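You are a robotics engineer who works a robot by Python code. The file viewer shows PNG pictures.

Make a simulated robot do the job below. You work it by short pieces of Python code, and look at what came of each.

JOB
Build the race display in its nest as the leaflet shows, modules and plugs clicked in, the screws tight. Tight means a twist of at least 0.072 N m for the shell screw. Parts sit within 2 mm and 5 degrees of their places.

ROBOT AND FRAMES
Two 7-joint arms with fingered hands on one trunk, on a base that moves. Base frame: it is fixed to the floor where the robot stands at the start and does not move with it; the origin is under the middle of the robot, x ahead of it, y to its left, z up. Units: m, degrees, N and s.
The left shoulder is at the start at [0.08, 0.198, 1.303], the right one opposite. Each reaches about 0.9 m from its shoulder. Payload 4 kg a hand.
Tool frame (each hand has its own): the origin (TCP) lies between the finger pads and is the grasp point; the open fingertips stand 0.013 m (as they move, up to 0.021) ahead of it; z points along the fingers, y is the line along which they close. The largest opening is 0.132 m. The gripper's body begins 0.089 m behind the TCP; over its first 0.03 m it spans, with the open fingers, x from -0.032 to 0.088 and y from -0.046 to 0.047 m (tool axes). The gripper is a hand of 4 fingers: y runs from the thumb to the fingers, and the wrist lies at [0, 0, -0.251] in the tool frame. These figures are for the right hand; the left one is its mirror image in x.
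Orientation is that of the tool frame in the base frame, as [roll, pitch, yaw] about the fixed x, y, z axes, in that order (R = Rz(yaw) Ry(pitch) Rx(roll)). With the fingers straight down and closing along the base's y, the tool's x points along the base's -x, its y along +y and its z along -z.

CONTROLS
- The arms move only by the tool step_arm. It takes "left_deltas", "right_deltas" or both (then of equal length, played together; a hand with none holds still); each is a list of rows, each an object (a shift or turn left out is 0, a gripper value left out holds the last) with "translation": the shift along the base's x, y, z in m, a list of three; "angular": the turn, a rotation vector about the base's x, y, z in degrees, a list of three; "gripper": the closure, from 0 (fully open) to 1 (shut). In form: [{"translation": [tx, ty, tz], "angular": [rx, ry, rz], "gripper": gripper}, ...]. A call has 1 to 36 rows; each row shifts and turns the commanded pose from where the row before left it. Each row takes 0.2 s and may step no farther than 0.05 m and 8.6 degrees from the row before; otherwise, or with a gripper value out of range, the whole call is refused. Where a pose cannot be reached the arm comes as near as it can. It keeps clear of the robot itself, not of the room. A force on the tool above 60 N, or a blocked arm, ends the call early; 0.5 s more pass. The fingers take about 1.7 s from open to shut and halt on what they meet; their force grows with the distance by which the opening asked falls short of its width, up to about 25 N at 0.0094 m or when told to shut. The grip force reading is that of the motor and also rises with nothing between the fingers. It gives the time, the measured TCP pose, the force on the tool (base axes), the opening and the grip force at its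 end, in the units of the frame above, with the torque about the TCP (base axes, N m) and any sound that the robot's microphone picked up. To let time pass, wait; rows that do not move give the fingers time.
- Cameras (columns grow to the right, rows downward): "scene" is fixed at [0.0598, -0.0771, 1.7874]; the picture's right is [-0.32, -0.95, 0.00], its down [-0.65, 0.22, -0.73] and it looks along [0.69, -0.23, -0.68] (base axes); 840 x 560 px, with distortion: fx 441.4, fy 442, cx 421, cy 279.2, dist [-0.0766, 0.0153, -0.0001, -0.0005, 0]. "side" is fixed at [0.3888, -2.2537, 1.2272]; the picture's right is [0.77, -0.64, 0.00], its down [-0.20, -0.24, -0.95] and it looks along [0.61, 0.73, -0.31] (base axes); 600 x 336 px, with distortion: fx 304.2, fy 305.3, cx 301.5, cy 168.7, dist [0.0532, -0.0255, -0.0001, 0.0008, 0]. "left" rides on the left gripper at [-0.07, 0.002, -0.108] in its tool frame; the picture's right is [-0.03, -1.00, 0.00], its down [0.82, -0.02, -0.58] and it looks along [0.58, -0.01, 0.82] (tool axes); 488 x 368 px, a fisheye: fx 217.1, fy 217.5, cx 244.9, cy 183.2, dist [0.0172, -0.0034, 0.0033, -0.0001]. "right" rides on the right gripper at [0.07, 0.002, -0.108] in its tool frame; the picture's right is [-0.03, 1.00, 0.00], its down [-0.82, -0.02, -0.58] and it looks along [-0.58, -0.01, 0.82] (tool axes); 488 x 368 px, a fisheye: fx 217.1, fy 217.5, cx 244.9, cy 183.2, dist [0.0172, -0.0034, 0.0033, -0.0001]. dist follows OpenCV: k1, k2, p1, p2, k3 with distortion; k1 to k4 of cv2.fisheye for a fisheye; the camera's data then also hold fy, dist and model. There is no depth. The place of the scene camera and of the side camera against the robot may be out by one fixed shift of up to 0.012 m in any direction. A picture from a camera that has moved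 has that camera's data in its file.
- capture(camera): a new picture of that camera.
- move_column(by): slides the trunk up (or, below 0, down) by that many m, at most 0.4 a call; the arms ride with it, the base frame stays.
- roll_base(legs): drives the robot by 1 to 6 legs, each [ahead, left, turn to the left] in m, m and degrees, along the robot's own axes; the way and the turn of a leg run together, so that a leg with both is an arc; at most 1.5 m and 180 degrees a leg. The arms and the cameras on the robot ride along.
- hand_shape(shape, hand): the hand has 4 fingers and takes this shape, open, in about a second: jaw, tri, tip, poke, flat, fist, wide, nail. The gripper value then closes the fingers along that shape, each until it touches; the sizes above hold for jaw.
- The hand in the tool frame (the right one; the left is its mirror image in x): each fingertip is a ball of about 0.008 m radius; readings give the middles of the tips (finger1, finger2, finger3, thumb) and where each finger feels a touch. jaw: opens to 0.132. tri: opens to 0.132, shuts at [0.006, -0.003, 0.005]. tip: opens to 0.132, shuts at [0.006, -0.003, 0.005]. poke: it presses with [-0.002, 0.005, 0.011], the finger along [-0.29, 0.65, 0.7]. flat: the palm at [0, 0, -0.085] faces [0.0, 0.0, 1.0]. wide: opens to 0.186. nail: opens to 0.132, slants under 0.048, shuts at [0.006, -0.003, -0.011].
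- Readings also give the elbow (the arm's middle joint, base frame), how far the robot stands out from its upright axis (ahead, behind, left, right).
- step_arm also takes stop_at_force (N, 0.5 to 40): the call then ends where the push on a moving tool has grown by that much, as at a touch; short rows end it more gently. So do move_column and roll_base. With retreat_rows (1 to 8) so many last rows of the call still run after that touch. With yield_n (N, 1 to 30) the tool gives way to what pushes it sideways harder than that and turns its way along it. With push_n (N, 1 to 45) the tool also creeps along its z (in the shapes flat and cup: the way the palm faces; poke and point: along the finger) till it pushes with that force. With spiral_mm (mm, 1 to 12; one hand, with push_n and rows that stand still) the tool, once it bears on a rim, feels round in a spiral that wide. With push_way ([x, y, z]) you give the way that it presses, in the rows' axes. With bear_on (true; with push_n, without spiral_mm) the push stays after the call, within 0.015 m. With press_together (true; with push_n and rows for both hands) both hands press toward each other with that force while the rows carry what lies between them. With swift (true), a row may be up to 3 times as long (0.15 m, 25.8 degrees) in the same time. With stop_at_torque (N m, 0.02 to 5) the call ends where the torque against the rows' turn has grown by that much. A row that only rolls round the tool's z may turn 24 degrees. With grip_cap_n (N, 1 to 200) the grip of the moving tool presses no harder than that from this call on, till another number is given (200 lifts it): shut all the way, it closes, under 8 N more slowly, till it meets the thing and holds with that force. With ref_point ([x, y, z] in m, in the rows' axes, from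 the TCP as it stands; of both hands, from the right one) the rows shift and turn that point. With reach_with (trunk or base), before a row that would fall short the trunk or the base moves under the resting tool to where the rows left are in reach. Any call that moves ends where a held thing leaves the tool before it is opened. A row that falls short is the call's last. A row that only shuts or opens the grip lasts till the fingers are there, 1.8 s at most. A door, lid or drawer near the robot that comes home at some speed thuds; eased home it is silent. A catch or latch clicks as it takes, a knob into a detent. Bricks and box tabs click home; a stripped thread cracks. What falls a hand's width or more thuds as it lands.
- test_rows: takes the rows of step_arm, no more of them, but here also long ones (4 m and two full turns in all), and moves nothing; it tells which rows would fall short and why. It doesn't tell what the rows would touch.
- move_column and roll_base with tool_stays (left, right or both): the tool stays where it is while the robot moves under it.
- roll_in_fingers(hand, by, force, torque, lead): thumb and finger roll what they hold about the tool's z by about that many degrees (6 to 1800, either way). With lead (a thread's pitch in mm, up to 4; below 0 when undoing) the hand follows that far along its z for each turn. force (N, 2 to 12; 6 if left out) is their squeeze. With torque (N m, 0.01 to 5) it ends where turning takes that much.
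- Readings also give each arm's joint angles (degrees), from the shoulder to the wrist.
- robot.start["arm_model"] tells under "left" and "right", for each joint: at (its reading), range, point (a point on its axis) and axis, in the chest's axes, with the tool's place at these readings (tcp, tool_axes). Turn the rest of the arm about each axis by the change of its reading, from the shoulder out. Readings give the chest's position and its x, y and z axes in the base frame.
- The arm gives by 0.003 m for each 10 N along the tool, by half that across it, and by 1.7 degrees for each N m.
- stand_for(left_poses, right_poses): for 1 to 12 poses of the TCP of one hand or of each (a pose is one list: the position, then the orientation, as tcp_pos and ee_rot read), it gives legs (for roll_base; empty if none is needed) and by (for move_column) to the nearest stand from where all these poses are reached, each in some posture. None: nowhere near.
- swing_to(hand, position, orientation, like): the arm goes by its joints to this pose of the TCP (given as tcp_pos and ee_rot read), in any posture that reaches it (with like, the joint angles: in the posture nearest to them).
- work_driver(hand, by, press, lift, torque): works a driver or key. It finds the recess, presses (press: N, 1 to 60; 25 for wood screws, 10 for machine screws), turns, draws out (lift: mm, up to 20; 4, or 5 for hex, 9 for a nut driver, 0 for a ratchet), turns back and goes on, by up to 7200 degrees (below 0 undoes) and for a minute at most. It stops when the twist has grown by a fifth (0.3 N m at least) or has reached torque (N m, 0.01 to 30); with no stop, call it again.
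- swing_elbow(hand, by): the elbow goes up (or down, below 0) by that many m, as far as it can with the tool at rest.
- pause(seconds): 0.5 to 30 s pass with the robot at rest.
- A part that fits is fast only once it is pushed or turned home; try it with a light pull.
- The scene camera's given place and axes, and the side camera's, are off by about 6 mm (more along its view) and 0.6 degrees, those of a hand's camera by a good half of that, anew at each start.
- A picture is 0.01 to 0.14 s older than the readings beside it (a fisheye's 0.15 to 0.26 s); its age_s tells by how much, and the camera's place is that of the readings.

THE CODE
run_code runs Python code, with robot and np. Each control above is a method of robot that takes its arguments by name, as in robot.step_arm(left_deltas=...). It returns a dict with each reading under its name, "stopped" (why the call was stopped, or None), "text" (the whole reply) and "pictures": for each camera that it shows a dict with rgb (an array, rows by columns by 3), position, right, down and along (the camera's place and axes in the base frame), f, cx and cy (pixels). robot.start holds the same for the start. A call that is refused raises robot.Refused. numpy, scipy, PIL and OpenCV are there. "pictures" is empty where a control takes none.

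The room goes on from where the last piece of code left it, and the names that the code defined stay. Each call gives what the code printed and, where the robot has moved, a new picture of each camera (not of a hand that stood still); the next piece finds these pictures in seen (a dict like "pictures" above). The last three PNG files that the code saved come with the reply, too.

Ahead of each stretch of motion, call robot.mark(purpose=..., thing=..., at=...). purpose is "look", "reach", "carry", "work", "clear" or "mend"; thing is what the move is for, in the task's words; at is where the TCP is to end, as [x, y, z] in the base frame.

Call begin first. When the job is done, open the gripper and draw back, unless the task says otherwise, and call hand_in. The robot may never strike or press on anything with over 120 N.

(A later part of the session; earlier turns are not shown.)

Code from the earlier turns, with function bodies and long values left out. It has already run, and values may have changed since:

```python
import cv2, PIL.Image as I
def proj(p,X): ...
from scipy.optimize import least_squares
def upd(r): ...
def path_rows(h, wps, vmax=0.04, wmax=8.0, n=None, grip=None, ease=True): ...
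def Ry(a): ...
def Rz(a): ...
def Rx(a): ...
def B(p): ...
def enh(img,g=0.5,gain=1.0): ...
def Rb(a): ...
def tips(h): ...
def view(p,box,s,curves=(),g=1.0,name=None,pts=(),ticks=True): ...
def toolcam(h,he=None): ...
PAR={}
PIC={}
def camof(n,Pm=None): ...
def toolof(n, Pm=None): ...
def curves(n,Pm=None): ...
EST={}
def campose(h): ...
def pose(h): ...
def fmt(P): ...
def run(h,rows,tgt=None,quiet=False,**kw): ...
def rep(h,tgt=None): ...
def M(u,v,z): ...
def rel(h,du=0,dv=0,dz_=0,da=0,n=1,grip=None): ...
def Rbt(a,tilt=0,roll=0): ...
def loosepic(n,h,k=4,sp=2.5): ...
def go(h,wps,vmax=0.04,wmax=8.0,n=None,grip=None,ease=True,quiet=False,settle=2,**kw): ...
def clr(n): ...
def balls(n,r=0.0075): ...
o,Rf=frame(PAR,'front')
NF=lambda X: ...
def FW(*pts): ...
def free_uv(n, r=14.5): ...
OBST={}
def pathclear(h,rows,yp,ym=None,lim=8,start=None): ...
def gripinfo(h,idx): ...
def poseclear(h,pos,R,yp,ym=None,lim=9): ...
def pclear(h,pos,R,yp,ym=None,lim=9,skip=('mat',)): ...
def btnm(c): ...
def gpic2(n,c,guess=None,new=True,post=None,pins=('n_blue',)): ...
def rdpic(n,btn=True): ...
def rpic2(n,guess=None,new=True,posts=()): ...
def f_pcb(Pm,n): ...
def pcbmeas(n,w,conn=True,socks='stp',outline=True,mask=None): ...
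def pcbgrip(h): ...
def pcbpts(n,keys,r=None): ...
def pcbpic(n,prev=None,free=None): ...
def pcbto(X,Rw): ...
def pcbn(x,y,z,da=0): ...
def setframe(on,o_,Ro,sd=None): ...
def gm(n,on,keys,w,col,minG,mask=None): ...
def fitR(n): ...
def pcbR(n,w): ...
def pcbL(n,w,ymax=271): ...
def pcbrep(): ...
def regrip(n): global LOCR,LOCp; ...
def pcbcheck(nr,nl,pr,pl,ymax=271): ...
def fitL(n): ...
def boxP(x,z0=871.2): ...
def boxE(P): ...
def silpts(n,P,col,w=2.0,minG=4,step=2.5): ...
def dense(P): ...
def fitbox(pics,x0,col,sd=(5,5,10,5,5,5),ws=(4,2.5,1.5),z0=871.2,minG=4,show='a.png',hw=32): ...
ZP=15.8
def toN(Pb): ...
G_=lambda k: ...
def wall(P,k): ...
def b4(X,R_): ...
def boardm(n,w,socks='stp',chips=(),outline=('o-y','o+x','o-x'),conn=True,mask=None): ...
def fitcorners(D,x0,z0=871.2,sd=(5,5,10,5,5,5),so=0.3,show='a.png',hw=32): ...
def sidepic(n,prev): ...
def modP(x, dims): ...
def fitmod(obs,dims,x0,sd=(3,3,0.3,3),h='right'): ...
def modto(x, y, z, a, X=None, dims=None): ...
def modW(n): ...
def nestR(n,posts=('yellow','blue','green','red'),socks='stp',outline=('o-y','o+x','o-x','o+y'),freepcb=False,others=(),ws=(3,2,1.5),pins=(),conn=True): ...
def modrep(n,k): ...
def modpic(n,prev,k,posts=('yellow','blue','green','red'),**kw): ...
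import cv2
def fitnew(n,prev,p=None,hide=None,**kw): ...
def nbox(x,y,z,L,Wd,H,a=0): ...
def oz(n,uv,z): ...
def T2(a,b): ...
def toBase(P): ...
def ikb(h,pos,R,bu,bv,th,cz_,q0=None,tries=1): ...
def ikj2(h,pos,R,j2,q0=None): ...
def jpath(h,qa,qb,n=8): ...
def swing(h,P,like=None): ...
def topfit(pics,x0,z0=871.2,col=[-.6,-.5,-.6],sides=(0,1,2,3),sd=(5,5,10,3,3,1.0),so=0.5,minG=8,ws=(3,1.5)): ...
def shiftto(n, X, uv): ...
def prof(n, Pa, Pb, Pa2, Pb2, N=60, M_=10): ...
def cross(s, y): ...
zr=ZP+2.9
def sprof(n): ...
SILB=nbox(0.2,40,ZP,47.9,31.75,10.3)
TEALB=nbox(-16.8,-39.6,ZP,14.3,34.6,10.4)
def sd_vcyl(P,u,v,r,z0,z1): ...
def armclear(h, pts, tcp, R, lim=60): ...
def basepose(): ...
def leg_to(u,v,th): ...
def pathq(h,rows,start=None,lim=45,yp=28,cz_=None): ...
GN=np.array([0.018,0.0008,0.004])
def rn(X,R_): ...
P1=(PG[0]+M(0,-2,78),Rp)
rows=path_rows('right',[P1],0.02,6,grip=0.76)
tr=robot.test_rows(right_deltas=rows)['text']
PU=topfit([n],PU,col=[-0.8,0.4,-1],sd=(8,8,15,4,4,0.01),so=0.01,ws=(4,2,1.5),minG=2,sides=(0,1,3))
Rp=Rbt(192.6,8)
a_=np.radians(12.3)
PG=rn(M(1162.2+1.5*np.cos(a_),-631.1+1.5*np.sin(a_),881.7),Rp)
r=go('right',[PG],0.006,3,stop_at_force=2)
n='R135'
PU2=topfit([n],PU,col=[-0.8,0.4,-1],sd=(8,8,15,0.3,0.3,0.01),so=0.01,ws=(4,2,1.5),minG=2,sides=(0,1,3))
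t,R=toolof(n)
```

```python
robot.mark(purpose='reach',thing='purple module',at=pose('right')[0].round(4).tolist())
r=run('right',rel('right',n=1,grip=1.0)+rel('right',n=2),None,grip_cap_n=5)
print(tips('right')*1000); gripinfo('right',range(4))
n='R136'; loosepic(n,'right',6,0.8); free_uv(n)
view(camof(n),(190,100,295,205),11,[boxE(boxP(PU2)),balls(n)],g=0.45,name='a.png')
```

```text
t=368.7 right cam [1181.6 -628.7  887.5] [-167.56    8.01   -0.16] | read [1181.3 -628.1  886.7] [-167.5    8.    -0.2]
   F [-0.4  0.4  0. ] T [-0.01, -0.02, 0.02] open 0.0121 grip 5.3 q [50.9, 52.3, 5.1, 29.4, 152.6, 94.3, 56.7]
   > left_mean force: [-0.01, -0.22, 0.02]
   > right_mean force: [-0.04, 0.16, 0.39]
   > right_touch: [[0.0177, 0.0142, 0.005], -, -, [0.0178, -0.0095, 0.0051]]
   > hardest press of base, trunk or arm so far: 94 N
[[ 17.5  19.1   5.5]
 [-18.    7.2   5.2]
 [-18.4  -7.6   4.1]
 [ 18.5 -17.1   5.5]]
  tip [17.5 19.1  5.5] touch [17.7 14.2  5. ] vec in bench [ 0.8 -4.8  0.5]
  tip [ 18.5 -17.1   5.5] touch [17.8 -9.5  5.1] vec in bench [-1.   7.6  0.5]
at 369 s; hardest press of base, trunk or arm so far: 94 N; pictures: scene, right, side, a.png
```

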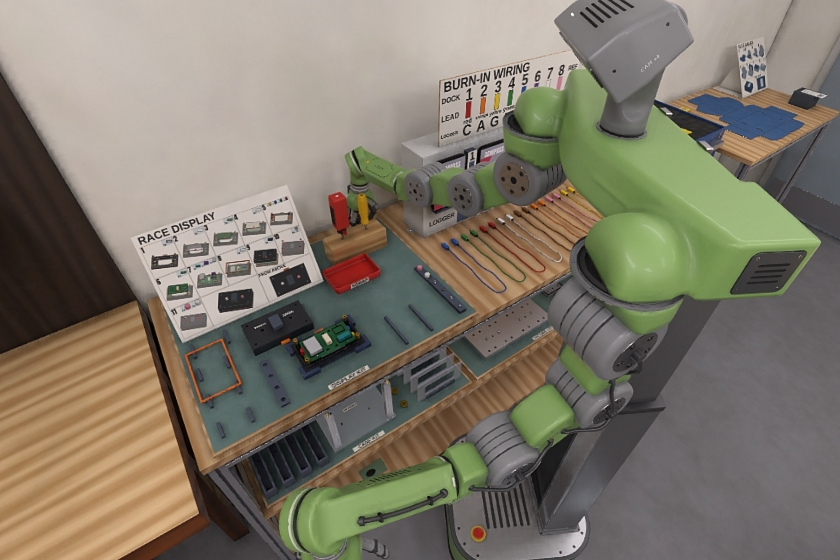

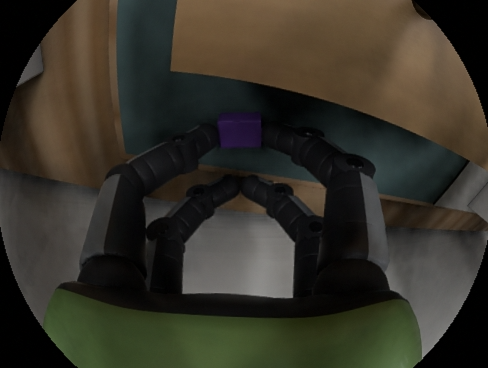

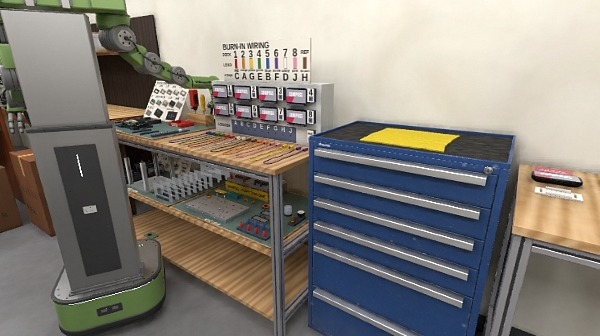

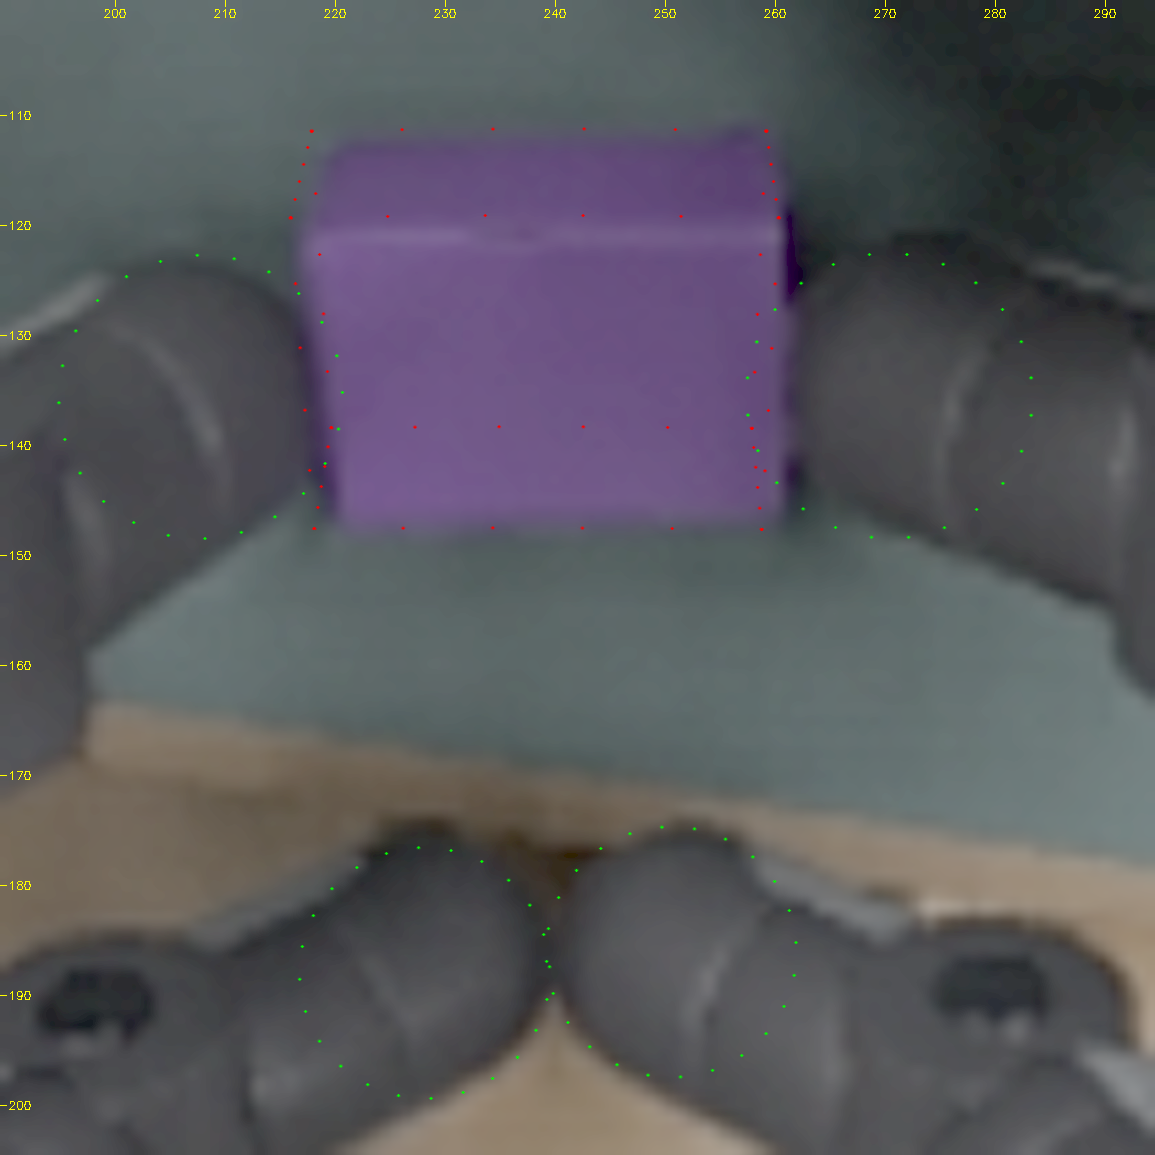

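```python
robot.mark(purpose='carry',thing='purple module',at=FW((15.8+19,-39.3,ZP+20))[0].round(4).tolist())
r=upd(robot.move_column(by=0.055)); EST['right']=campose('right'); rep('right'); print(r['chest position'])
n='R137'; loosepic(n,'right',6,0.8); free_uv(n)
view(camof(n),(190,100,295,165),14,[balls(n)],g=0.5,name='a.png')
t,R=pose('right'); Rn=Rf@Rz(181.5)@Ry(8)@Rx(180)
P1=rn(FW((15.8+1.8,-39.3,ZP+2.9+10.5+9))[0],Rn); P0=(P1[0]+M(5,-5,30),Rn)
rows=path_rows('right',[(M(1178,-634,1000),Rbt(194,8)),(M(1165,-645,1060),None),(M(1135,-668,1097),Rbt(190,8)),(M(1080,-672,1100),None),(M(1005,-640,1085),Rbt(186,8)),(M(935,-520,1030),None),(M(840,-385,970),Rn),P0,P1],0.04,8)
pathq('right',rows,yp=18); print(robot.test_rows(right_deltas=rows)['text'][:100])
```

```text
t=370.0 right cam [1181.3 -629.2  941.8] [-167.46    7.96   -0.21] | read [1182.2 -625.4  941.4] [-167.5    8.    -0.2]
   F [0.8 0.1 0.6] T [0.0, -0.01, 0.03] open 0.0122 grip 4.9 q [50.9, 51.8, 6.3, 28.7, 152.7, 94.1, 56.7]
   > right_touch: [[0.0178, 0.014, 0.0052], -, -, [0.0184, -0.0096, 0.0055]]
   > hardest press of base, trunk or arm so far: 94 N
[0.521, -0.5564, 1.4051]
   0 [1180, -631, 962] [51, 53, -2, 41, 149, 103, 52] 0.0
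   3 [1155, -653, 1072] [53, 44, 12, 59, 129, 137, 31] 0.0
   6 [1055, -661, 1095] [52, 3, 73, 42, 125, 142, 32] 0.0
   9 [975, -589, 1062] [41, -15, 75, 59, 120, 145, 43] 0.0
   12 [917, -495, 1019] [25, -18, 69, 64, 123, 139, 64] 0.0
   15 [853, -403, 978] [8, -12, 58, 65, 124, 134, 87] 0.0
   18 [811, -346, 926] [-1, -4, 46, 63, 130, 124, 104] 0.0
arm {'wall': 42} hand {'block': (34.2, 0, 0), 'ydrv': (18.1, 0, 1), 'wall': (29.4, 0, 0), 'rack': (39.3, 5, 0), 'post': (8.9, 18, 0), 'pin': (18.1, 18, 0), 'board': (13.4, 18, 0), 'conn': (8.5, 18, 0), 'walls': (10.7, 18, 0), 'guide': (16.9, 18, 0), 'stack': (16.7, 18, 0), 'lip': (23.0, 18, 0), 'teal': (21.1, 18, 0), 'floor': (29.2, 18, 0), 'back': (36.4, 18, 0), 'silver': (31.8, 18, 0), 'mat': (39.3, 18, 0)}
every row is in reach
right fingertips at the last pose, as now bent (base frame): [[0.852, -0.094,
at 370 s; hardest press of base, trunk or arm so far: 94 N; pictures: scene, right, left, side, a.png
```

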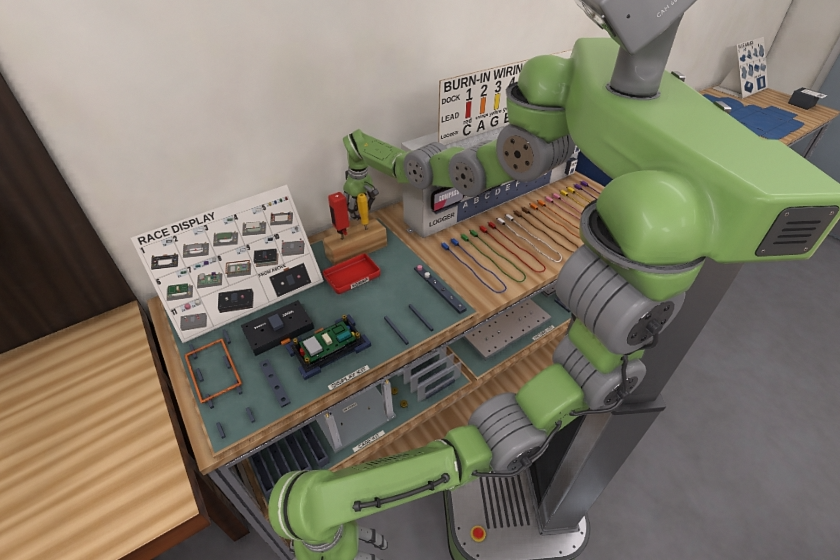

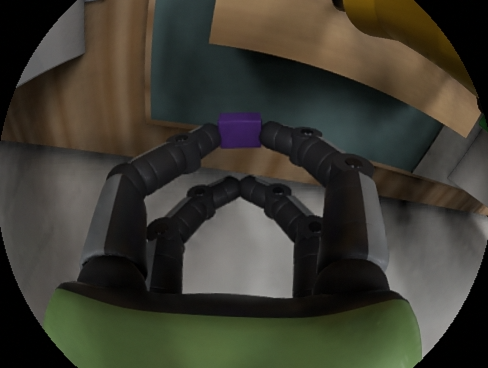

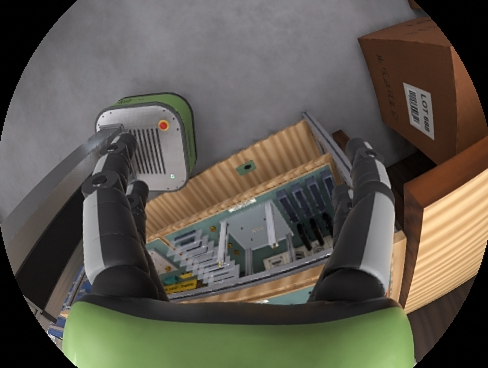

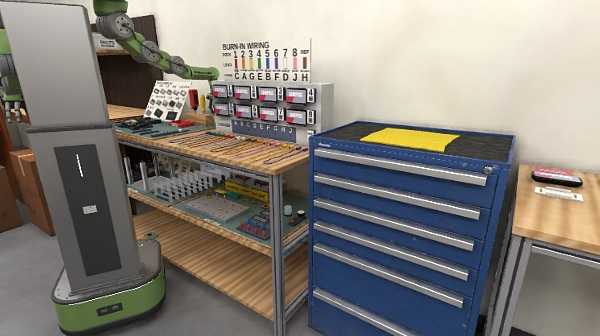

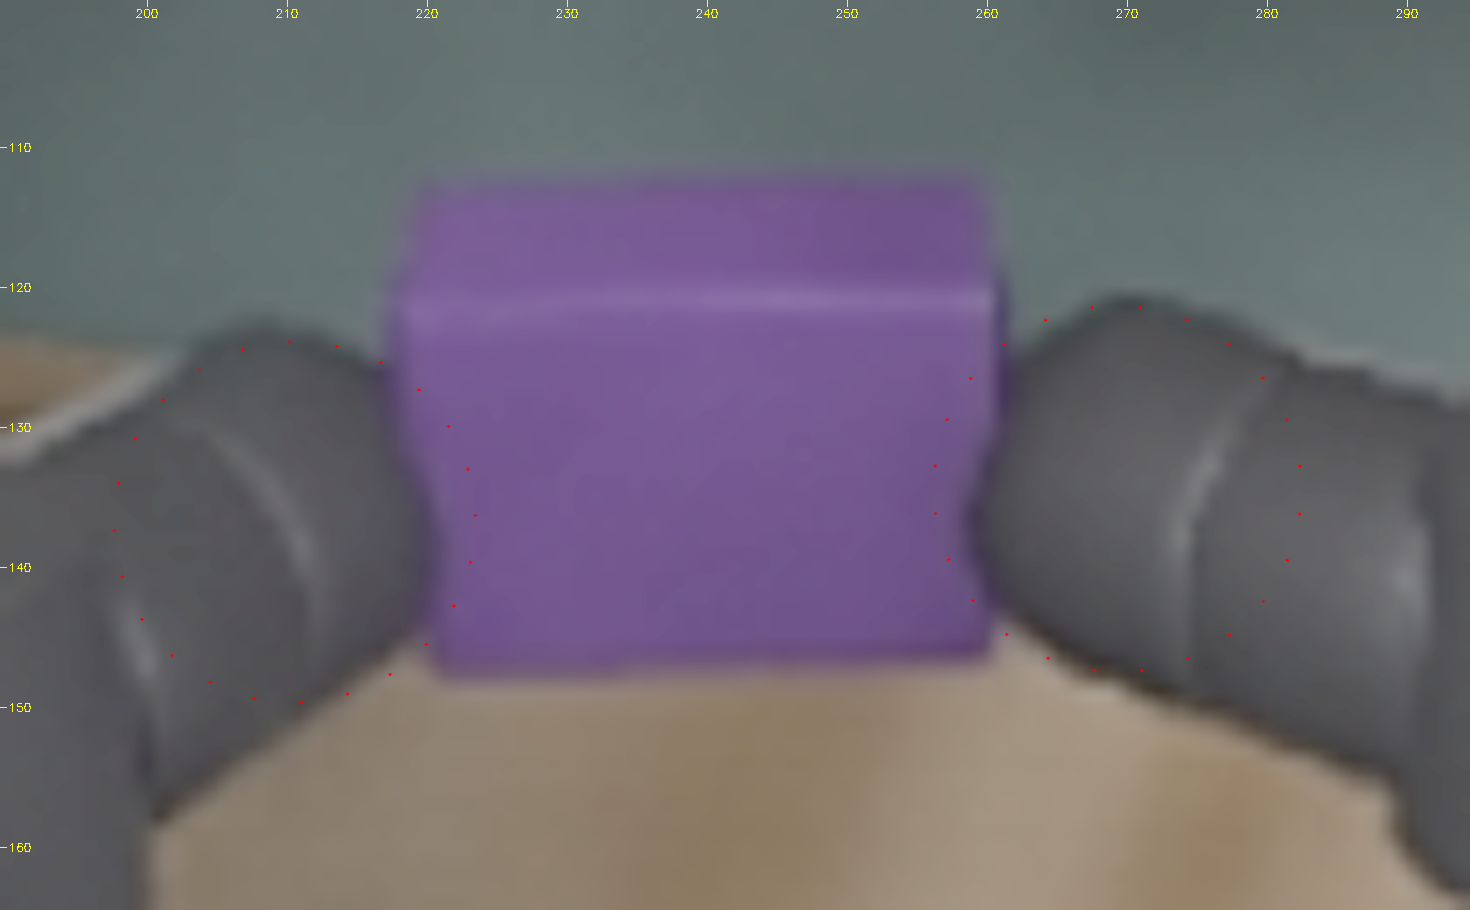

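```python
Rn=Rf@Rz(180.3)@Ry(8)@Rx(180)
P1=rn(FW((15.8+1.5,-39.3,ZP+2.9+10.5+9))[0],Rn); P0=(P1[0]+M(5,-5,30),Rn)
rows=path_rows('right',[(M(1178,-634,1000),Rbt(194,8)),(M(1165,-645,1060),None),(M(1135,-668,1097),Rbt(190,8)),(M(1080,-672,1100),None),(M(1010,-640,1085),Rbt(186,8)),(M(950,-515,1030),None),(M(850,-385,970),Rn),P0,P1],0.036,8)
print(pathclear('right',rows,18,lim=35))
robot.mark(purpose='carry',thing='purple module',at=P1[0].round(4).tolist())
r=run('right',rows+rel('right',n=2),P1)
n='R138'; loosepic(n,'right',6,2.0); free_uv(n)
view(camof(n),(150,40,390,200),7,[balls(n),np.vstack(list(curves('pcb').values())),np.vstack(list(curves('front').values()))],g=0.55,name='a.png')
```

```text
{'block': (33.9, 0, 0), 'ydrv': (18.0, 0, 1), 'wall': (29.4, 0, 0), 'post': (9.5, 20, 0), 'pin': (18.4, 20, 0), 'guide': (16.9, 20, 0), 'stack': (16.7, 20, 0), 'board': (13.4, 20, 0), 'conn': (8.5, 20, 0), 'walls': (10.7, 20, 0), 'teal': (21.1, 20, 0), 'lip': (23.0, 20, 0), 'floor': (29.2, 20, 0), 'silver': (31.8, 20, 0)}
t=375.2 right cam [ 809.  -344.2  925.7] [179.6    8.27   0.05] | read [ 809.9 -344.2  925. ] [179.6   8.3   0.2] | aim [ 810.8 -346.   926.2] [179.78   8.    -0.  ]
   F [ 0.1 -0.7 -0.1] T [-0.02, 0.0, 0.02] open 0.0122 grip 4.7 q [-0.9, 2.8, 29.3, 75.4, 125.8, 129.7, 101.1]
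   > left_mean force: [0.14, -0.04, -0.19]
   > right_mean force: [0.1, 0.32, -0.23]
   > right_touch: [[0.018, 0.0141, 0.0048], -, -, [0.0183, -0.0099, 0.005]]
   > hardest press of base, trunk or arm so far: 94 N
at 375 s; hardest press of base, trunk or arm so far: 94 N; pictures: scene, right, side, a.png
```

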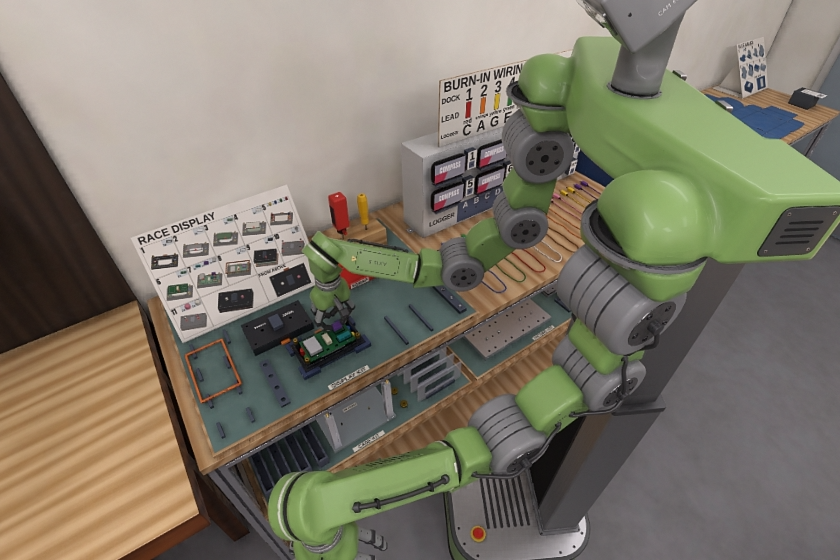

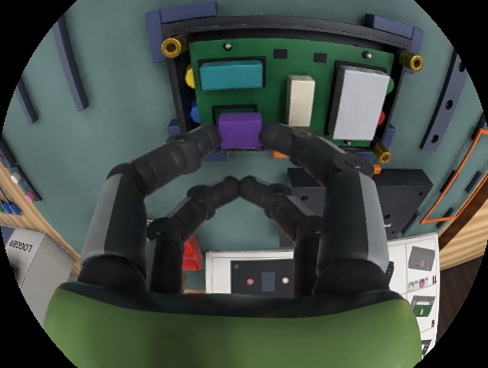

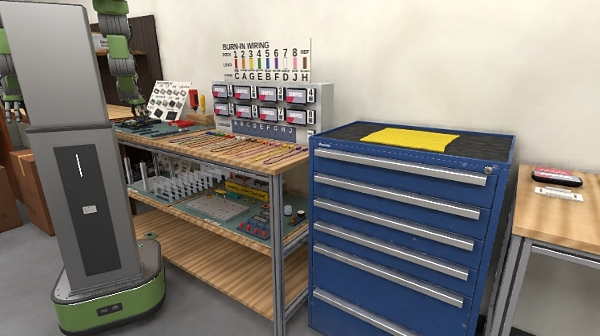

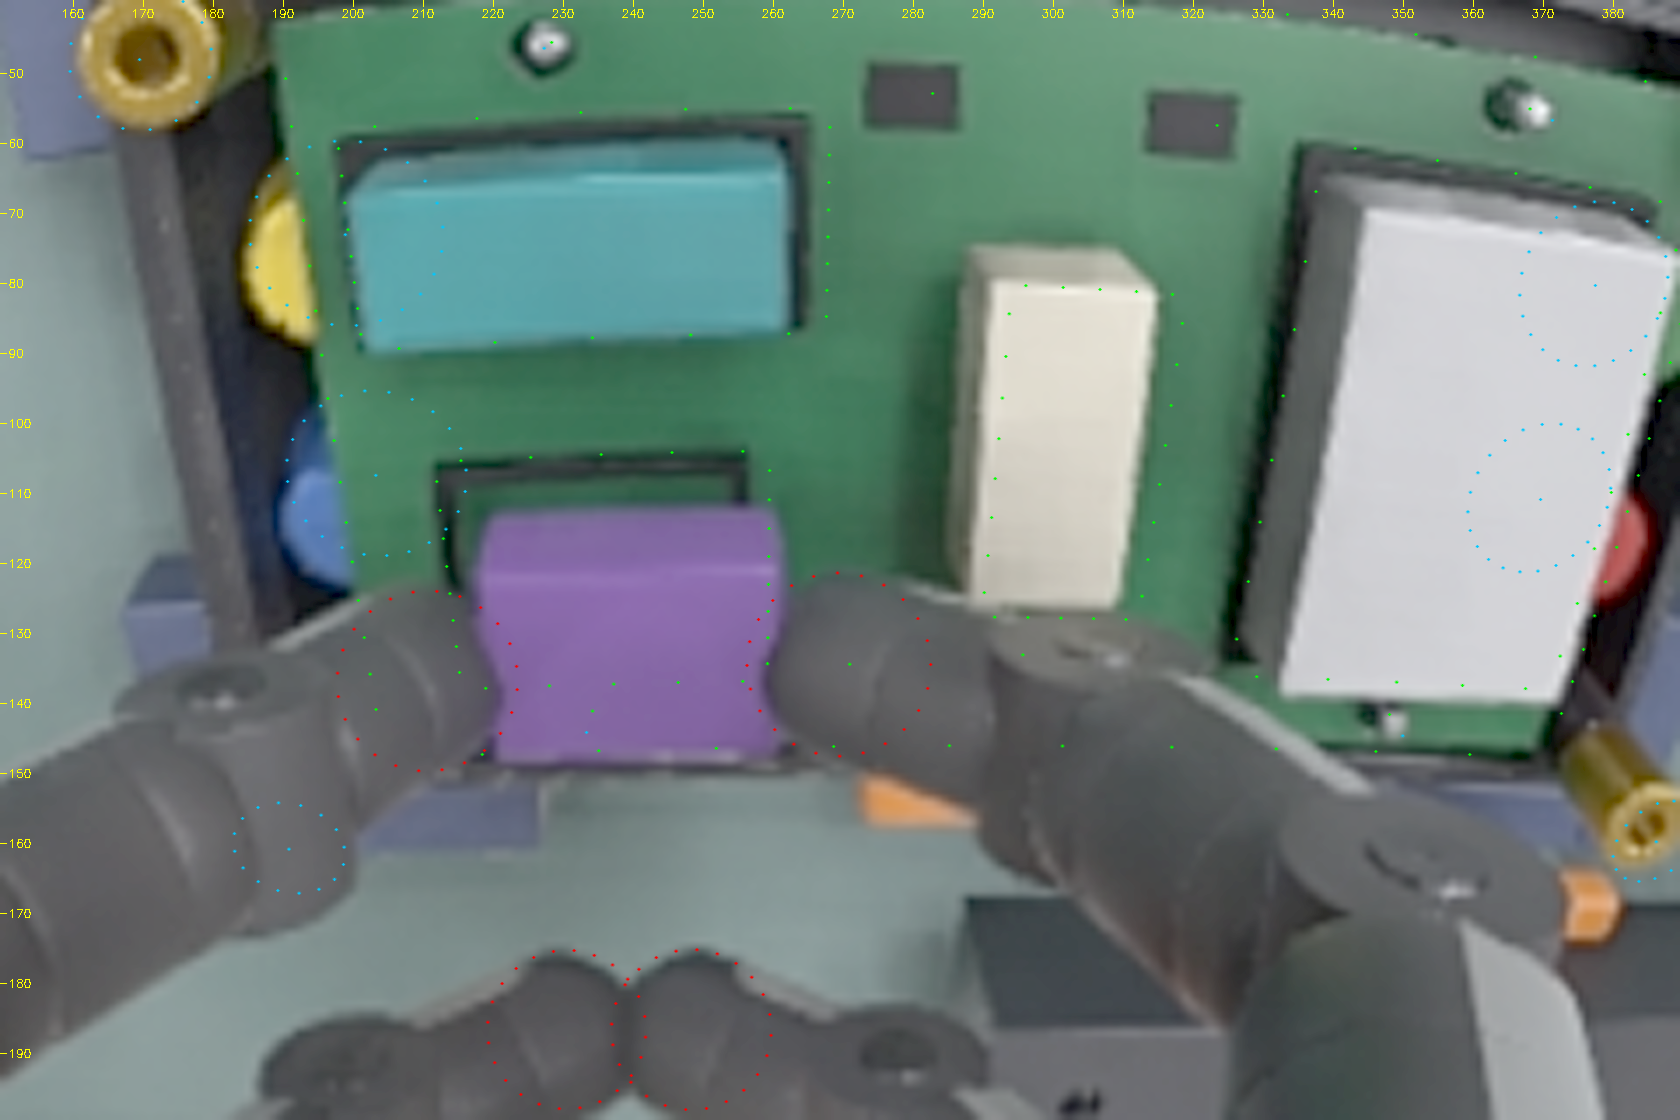

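```python
def purP(x):
    L,Wd,H=x[5:8]; c=np.array([[sx*L/2,sy*Wd/2,z] for sx in (1,-1) for sy in (1,-1) for z in (H,0)]); return (c@(Ry(x[4])@Rz(x[3])).T+np.array(x[:3]))*1e-3
def purfit(D,x0,sd=(3,3,0.4,3,2,0.4,0.5,0.2)):
    qt=toolcam('right'); idx=[2,0,3,1,7,5]
    f=lambda x:np.r_[((proj(qt,purP(x)[idx])-np.array(D))/0.35).ravel(),(x-np.array(x0))/np.array(sd)]
    s=least_squares(f,x0); print('in hand',np.round(s.x,2),'res',np.round(s.fun[:12]*0.35,1)); return s.x
print(np.round(Rbt(192.6,8).T@Rb(192.6),3))
PX=purfit([(219.3,112.5),(259.8,111.8),(217.7,121.5),(261.2,120.6),(220.4,148.4),(260.3,147.3)],[19.5,1.2,3.2,0,8,18.3,23.6,10.3])
def purW(n): t,R=toolof(n); return t+purP(PX)@R.T
def purpic(n,prev=None):
    hide=[SILB,TEALB]
    if prev: 
        clr(n); loosepic(n,'right',6,2.0); free_uv(n); o1=(toolof(prev)[0]-PIC[prev]['tcp'])*1000
        for i in range(3): PAR[f'pic.{n}.{i}']=o1[i]*0.7
    for Hh in hide+[purW(n)]:
        q=camof(n); H=cv2.convexHull(proj(q,dense(Hh)).astype(np.float32)).astype(np.int32); m=np.zeros((368,488),np.uint8); cv2.fillConvexPoly(m,H,1); PIC[n]['fm']|=cv2.dilate(m,np.ones((3,3),np.uint8))>0
    nestR(n,posts=('yellow','green','red'),socks='stp',outline=('o-x','o-y'),conn=True)
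    P=NF(purW(n)); b=P[::2]; print('bottom centre',np.round(b.mean(0),2),'corners',b.tolist())
purpic('R138')
n='R138'
S,y=prof(n,(0,-49,zr),(9,-49,zr),(0,-41,zr),(9,-41,zr)); print('near wall',cross(S[:,0],y),np.round(y[::3]))
S,y=prof(n,(0,-38,zr),(9,-38,zr),(0,-30,zr),(9,-30,zr)); print('near wall',cross(S[:,0],y),np.round(y[::3]))
S,y=prof(n,(7.5,-58,zr),(7.5,-49,zr),(12,-58,zr),(12,-49,zr)); print('-y wall',cross(S[:,1],y),np.round(y[::3]))
S,y=prof(n,(7,-30,zr),(7,-21,zr),(8,-30,zr),(8,-21,zr)); print('+y wall',cross(S[:,1],y),np.round(y[::3]))
print(NF(camof(n)['position']))
view(camof(n),(195,90,285,160),14,[boxE(purW(n)),np.vstack(list(curves('pcb').values()))],g=0.55,name='a.png')
```

```text
[[ 0.99   0.     0.139]
 [ 0.     1.     0.   ]
 [-0.139  0.     0.99 ]]
in hand [19.21  1.6   3.2   0.44 10.25 18.21 23.5  10.36] res [ 0.   0.2  0.2  0.  -0.1 -0.1 -0.1 -0.1  0.1 -0.2 -0.   0.2]
pic.R138 0=-0.73(0.28) 1=1.00(0.28) 2=2.10(0.29) 3=0.01(0.11) 4=0.01(0.11) 5=-0.16(0.09)
med|r| 0.5 bad: [(('R138', 'pcb', 'o-x'), 0.7), (('R138', 'pcb', 't-x'), 0.7), (('R138', 'pcb', 'c+y'), 0.8), (('R138', 'pcb', 's-y'), -0.7), (('R138', 'pcb', 'p+y'), 1.1)]
bottom centre [ 13.4  -35.65  29.92] corners [[4.4, -23.8, 30.2], [4.2, -47.3, 30.3], [22.6, -24.0, 29.6], [22.4, -47.5, 29.6]]
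near wall [4.17, 6.9] [49. 48. 48. 48. 48. 48. 49. 49. 44. 32. 20. 17. 19. 19. 19. 26. 32. 35. 34. 33.]
near wall [4.03, 6.69] [46. 46. 45. 45. 44. 44. 45. 46. 40. 28. 17. 16. 20. 16. 17. 27. 32. 33. 32. 30.]
-y wall [-53.88, -52.05] [53. 52. 52. 51. 51. 52. 54. 53. 45. 30. 14.  9.  9. 18. 27. 30. 29. 28. 29. 33.]
+y wall [-26.85, -25.28] [32. 31. 31. 31. 31. 30. 26. 20. 13. 11. 21. 37. 41. 43. 45. 45. 45. 45. 44. 44.]
[-49.5 -31.1 145.9]
at 375 s; hardest press of base, trunk or arm so far: 94 N; pictures: a.png
```

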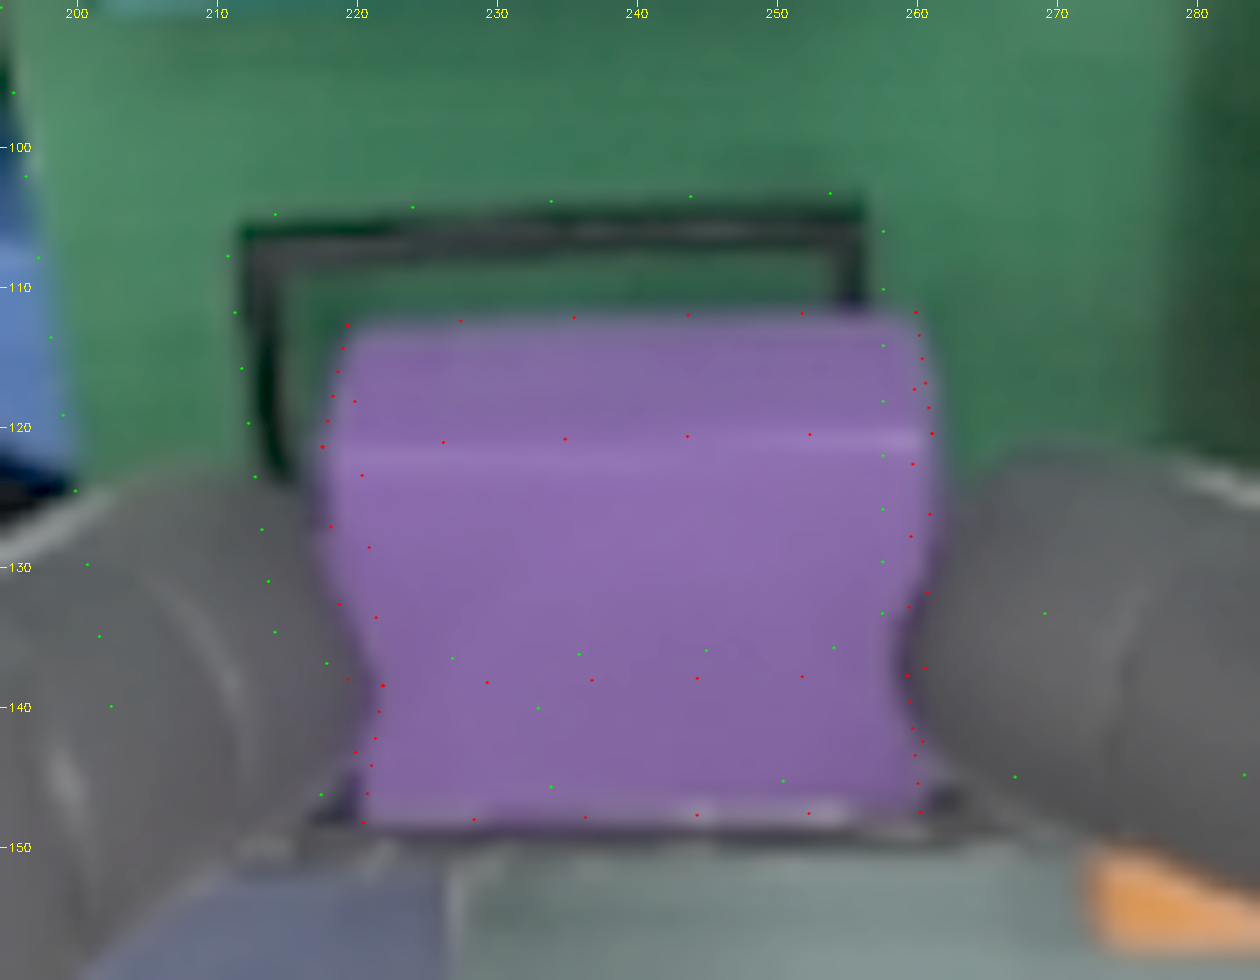

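```python
def purmove(du,dv,dz_,da=0,n=3):
    t,R=pose('right'); c=t+purP(PX)[::2].mean(0)@R.T; t2=c+Rz(da)@(t-c)+M(du,dv,dz_); d=B(t2-t)*1000
    return rel('right',d[0],d[1],d[2],da=da,n=n)
robot.mark(purpose='carry',thing='purple module',at=(pose('right')[0]+M(3.3,-3.6,-8)).round(4).tolist())
r=run('right',purmove(3.3,-3.95,-8,1.3,4)+rel('right',n=2),None,stop_at_force=2)
n='R139'; purpic(n,'R138')
def pprof(n):
    S,y=prof(n,(0,-49,zr),(11,-49,zr),(0,-41,zr),(11,-41,zr)); print('near wall',cross(S[:,0],y),np.round(y[::3]))
    S,y=prof(n,(0,-38,zr),(11,-38,zr),(0,-30,zr),(11,-30,zr)); print('near wall',cross(S[:,0],y),np.round(y[::3]))
    S,y=prof(n,(7,-58,zr),(7,-49,zr),(8.5,-58,zr),(8.5,-49,zr)); print('-y wall',cross(S[:,1],y),np.round(y[::3]))
    S,y=prof(n,(7,-30,zr),(7,-21,zr),(8.5,-30,zr),(8.5,-21,zr)); print('+y wall',cross(S[:,1],y),np.round(y[::3]))
pprof(n)
view(camof(n),(195,90,285,160),14,[boxE(purW(n))],g=0.55,name='a.png')
```

```text
t=376.6 right cam [ 812.6 -347.7  918.5] [-179.19    8.27    0.31] | read [ 813.6 -347.6  918.2] [-179.2    8.1    0.2]
   F [-0.1 -0.2 -0.1] T [0.01, -0.01, -0.01] open 0.0129 grip 5.0 q [-0.1, 2.9, 28.3, 75.2, 127.2, 127.8, 100.6]
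   > left_mean force: [0.44, 0.05, 0.17]
   > right_mean force: [-0.14, -0.18, -0.15]
   > right_touch: [[0.0181, 0.0137, 0.0046], -, -, [0.0184, -0.0097, 0.0045]]
   > hardest press of base, trunk or arm so far: 94 N
pic.R139 0=1.06(0.26) 1=0.88(0.26) 2=1.82(0.27) 3=0.02(0.11) 4=0.01(0.11) 5=-0.10(0.09)
med|r| 0.44 bad: [(('R139', 'front', 'pc_red'), -0.8), (('R139', 'pcb', 't-x'), 0.7)]
bottom centre [ 18.68 -40.05  22.45] corners [[9.4, -28.4, 22.7], [9.8, -51.9, 22.8], [27.6, -28.2, 22.1], [27.9, -51.7, 22.2]]
near wall [4.19, 7.05] [53. 52. 53. 52. 51. 52. 54. 44. 25. 15. 14. 17. 22. 40. 48. 46. 43. 43. 43. 42.]
near wall [3.99, 7.07] [50. 50. 50. 50. 49. 50. 54. 43. 25. 26. 24. 18. 23. 40. 48. 45. 43. 43. 43. 43.]
-y wall [-54.03, -52.0] [67. 66. 66. 64. 63. 63. 64. 63. 53. 29. 13. 15. 13. 26. 40. 45. 43. 42. 42. 41.]
+y wall [-26.88, -25.09] [42. 41. 41. 41. 41. 40. 36. 28. 20. 19. 26. 38. 49. 52. 52. 53. 54. 54. 53. 53.]
at 377 s; hardest press of base, trunk or arm so far: 94 N; pictures: scene, right, side, a.png
```

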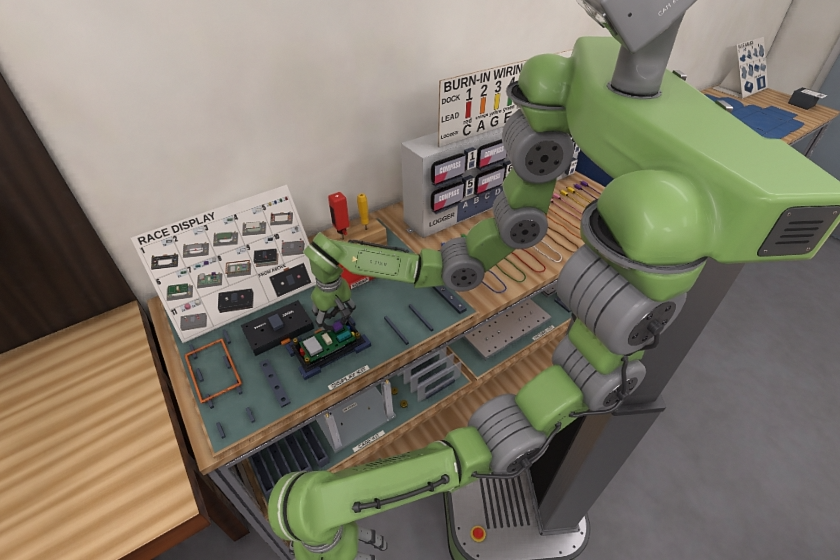

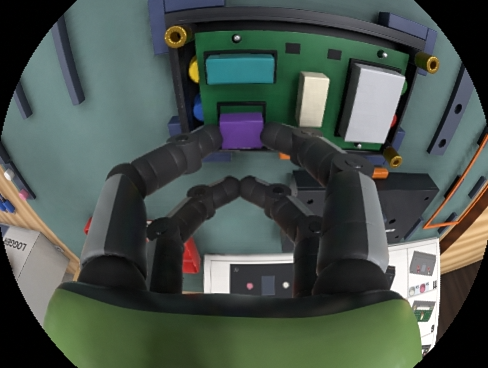

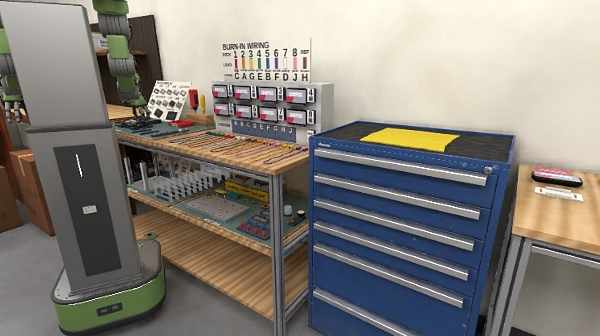

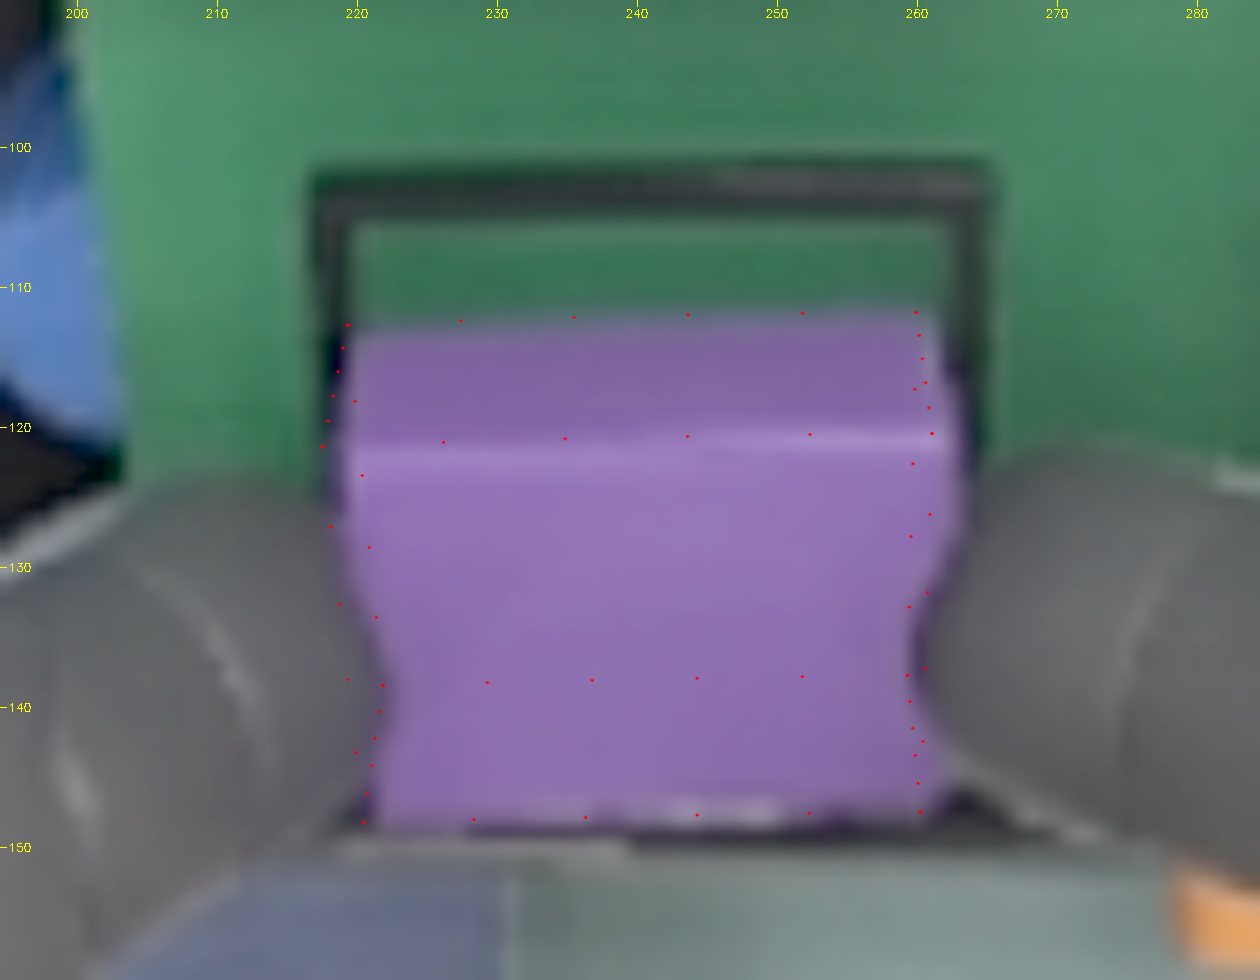

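```python
PX[1]+=0.5; PX[3]-=1.0
robot.mark(purpose='carry',thing='purple module',at=(pose('right')[0]+M(-1.7,0,-2.2)).round(4).tolist())
r=run('right',purmove(-1.6,0,-2.2,-0.8,2)+rel('right',n=2),None,stop_at_force=2)
n='R140'; purpic(n,'R139'); pprof(n)
view(camof(n),(195,90,285,160),14,[boxE(purW(n))],g=0.55,name='a.png')
```

```text
t=377.6 right cam [ 811.2 -348.   916.9] [-179.77    8.09    0.36] | read [ 811.1 -346.3  917.1] [-179.9    8.2    0.3]
   F [ 0.2  0.7 -0.5] T [-0.01, -0.01, 0.01] open 0.0129 grip 5.6 q [-0.5, 2.9, 28.1, 75.3, 127.2, 127.7, 101.5]
   > left_mean force: [0.1, -0.06, -0.33]
   > right_mean force: [0.04, -0.39, -0.12]
   > right_touch: [[0.0177, 0.0135, 0.0051], -, -, [0.0174, -0.0098, 0.0051]]
   > hardest press of base, trunk or arm so far: 94 N
pic.R140 0=0.13(0.26) 1=1.13(0.25) 2=0.88(0.26) 3=0.01(0.11) 4=0.02(0.11) 5=-0.16(0.09)
med|r| 0.4 bad: [(('R140', 'pcb', 'c+x'), 1.4), (('R140', 'pcb', 'c+y'), 0.9), (('R140', 'pcb', 'p+y'), 0.8)]
bottom centre [ 16.42 -39.3   20.  ] corners [[7.1, -27.7, 20.3], [7.6, -51.2, 20.4], [25.3, -27.4, 19.6], [25.7, -50.9, 19.7]]
near wall [4.01, 8.54] [46. 46. 46. 46. 46. 47. 44. 32. 15. 18. 21. 17. 23. 27. 33. 42. 54. 58. 57. 58.]
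near wall [3.98, 6.64] [46. 46. 46. 46. 47. 48. 45. 31. 15. 11. 16. 15. 26. 33. 40. 49. 56. 56. 56. 58.]
-y wall [-53.91, -51.84] [54. 54. 53. 52. 51. 50. 51. 49. 39. 27. 14.  9. 11. 17. 26. 32. 32. 31. 31. 31.]
+y wall [-27.26, -25.02] [42. 41. 40. 40. 38. 33. 24. 15. 12. 14. 21. 32. 43. 44. 43. 43. 43. 44. 44. 44.]
at 378 s; hardest press of base, trunk or arm so far: 94 N; pictures: scene, side, a.png
```

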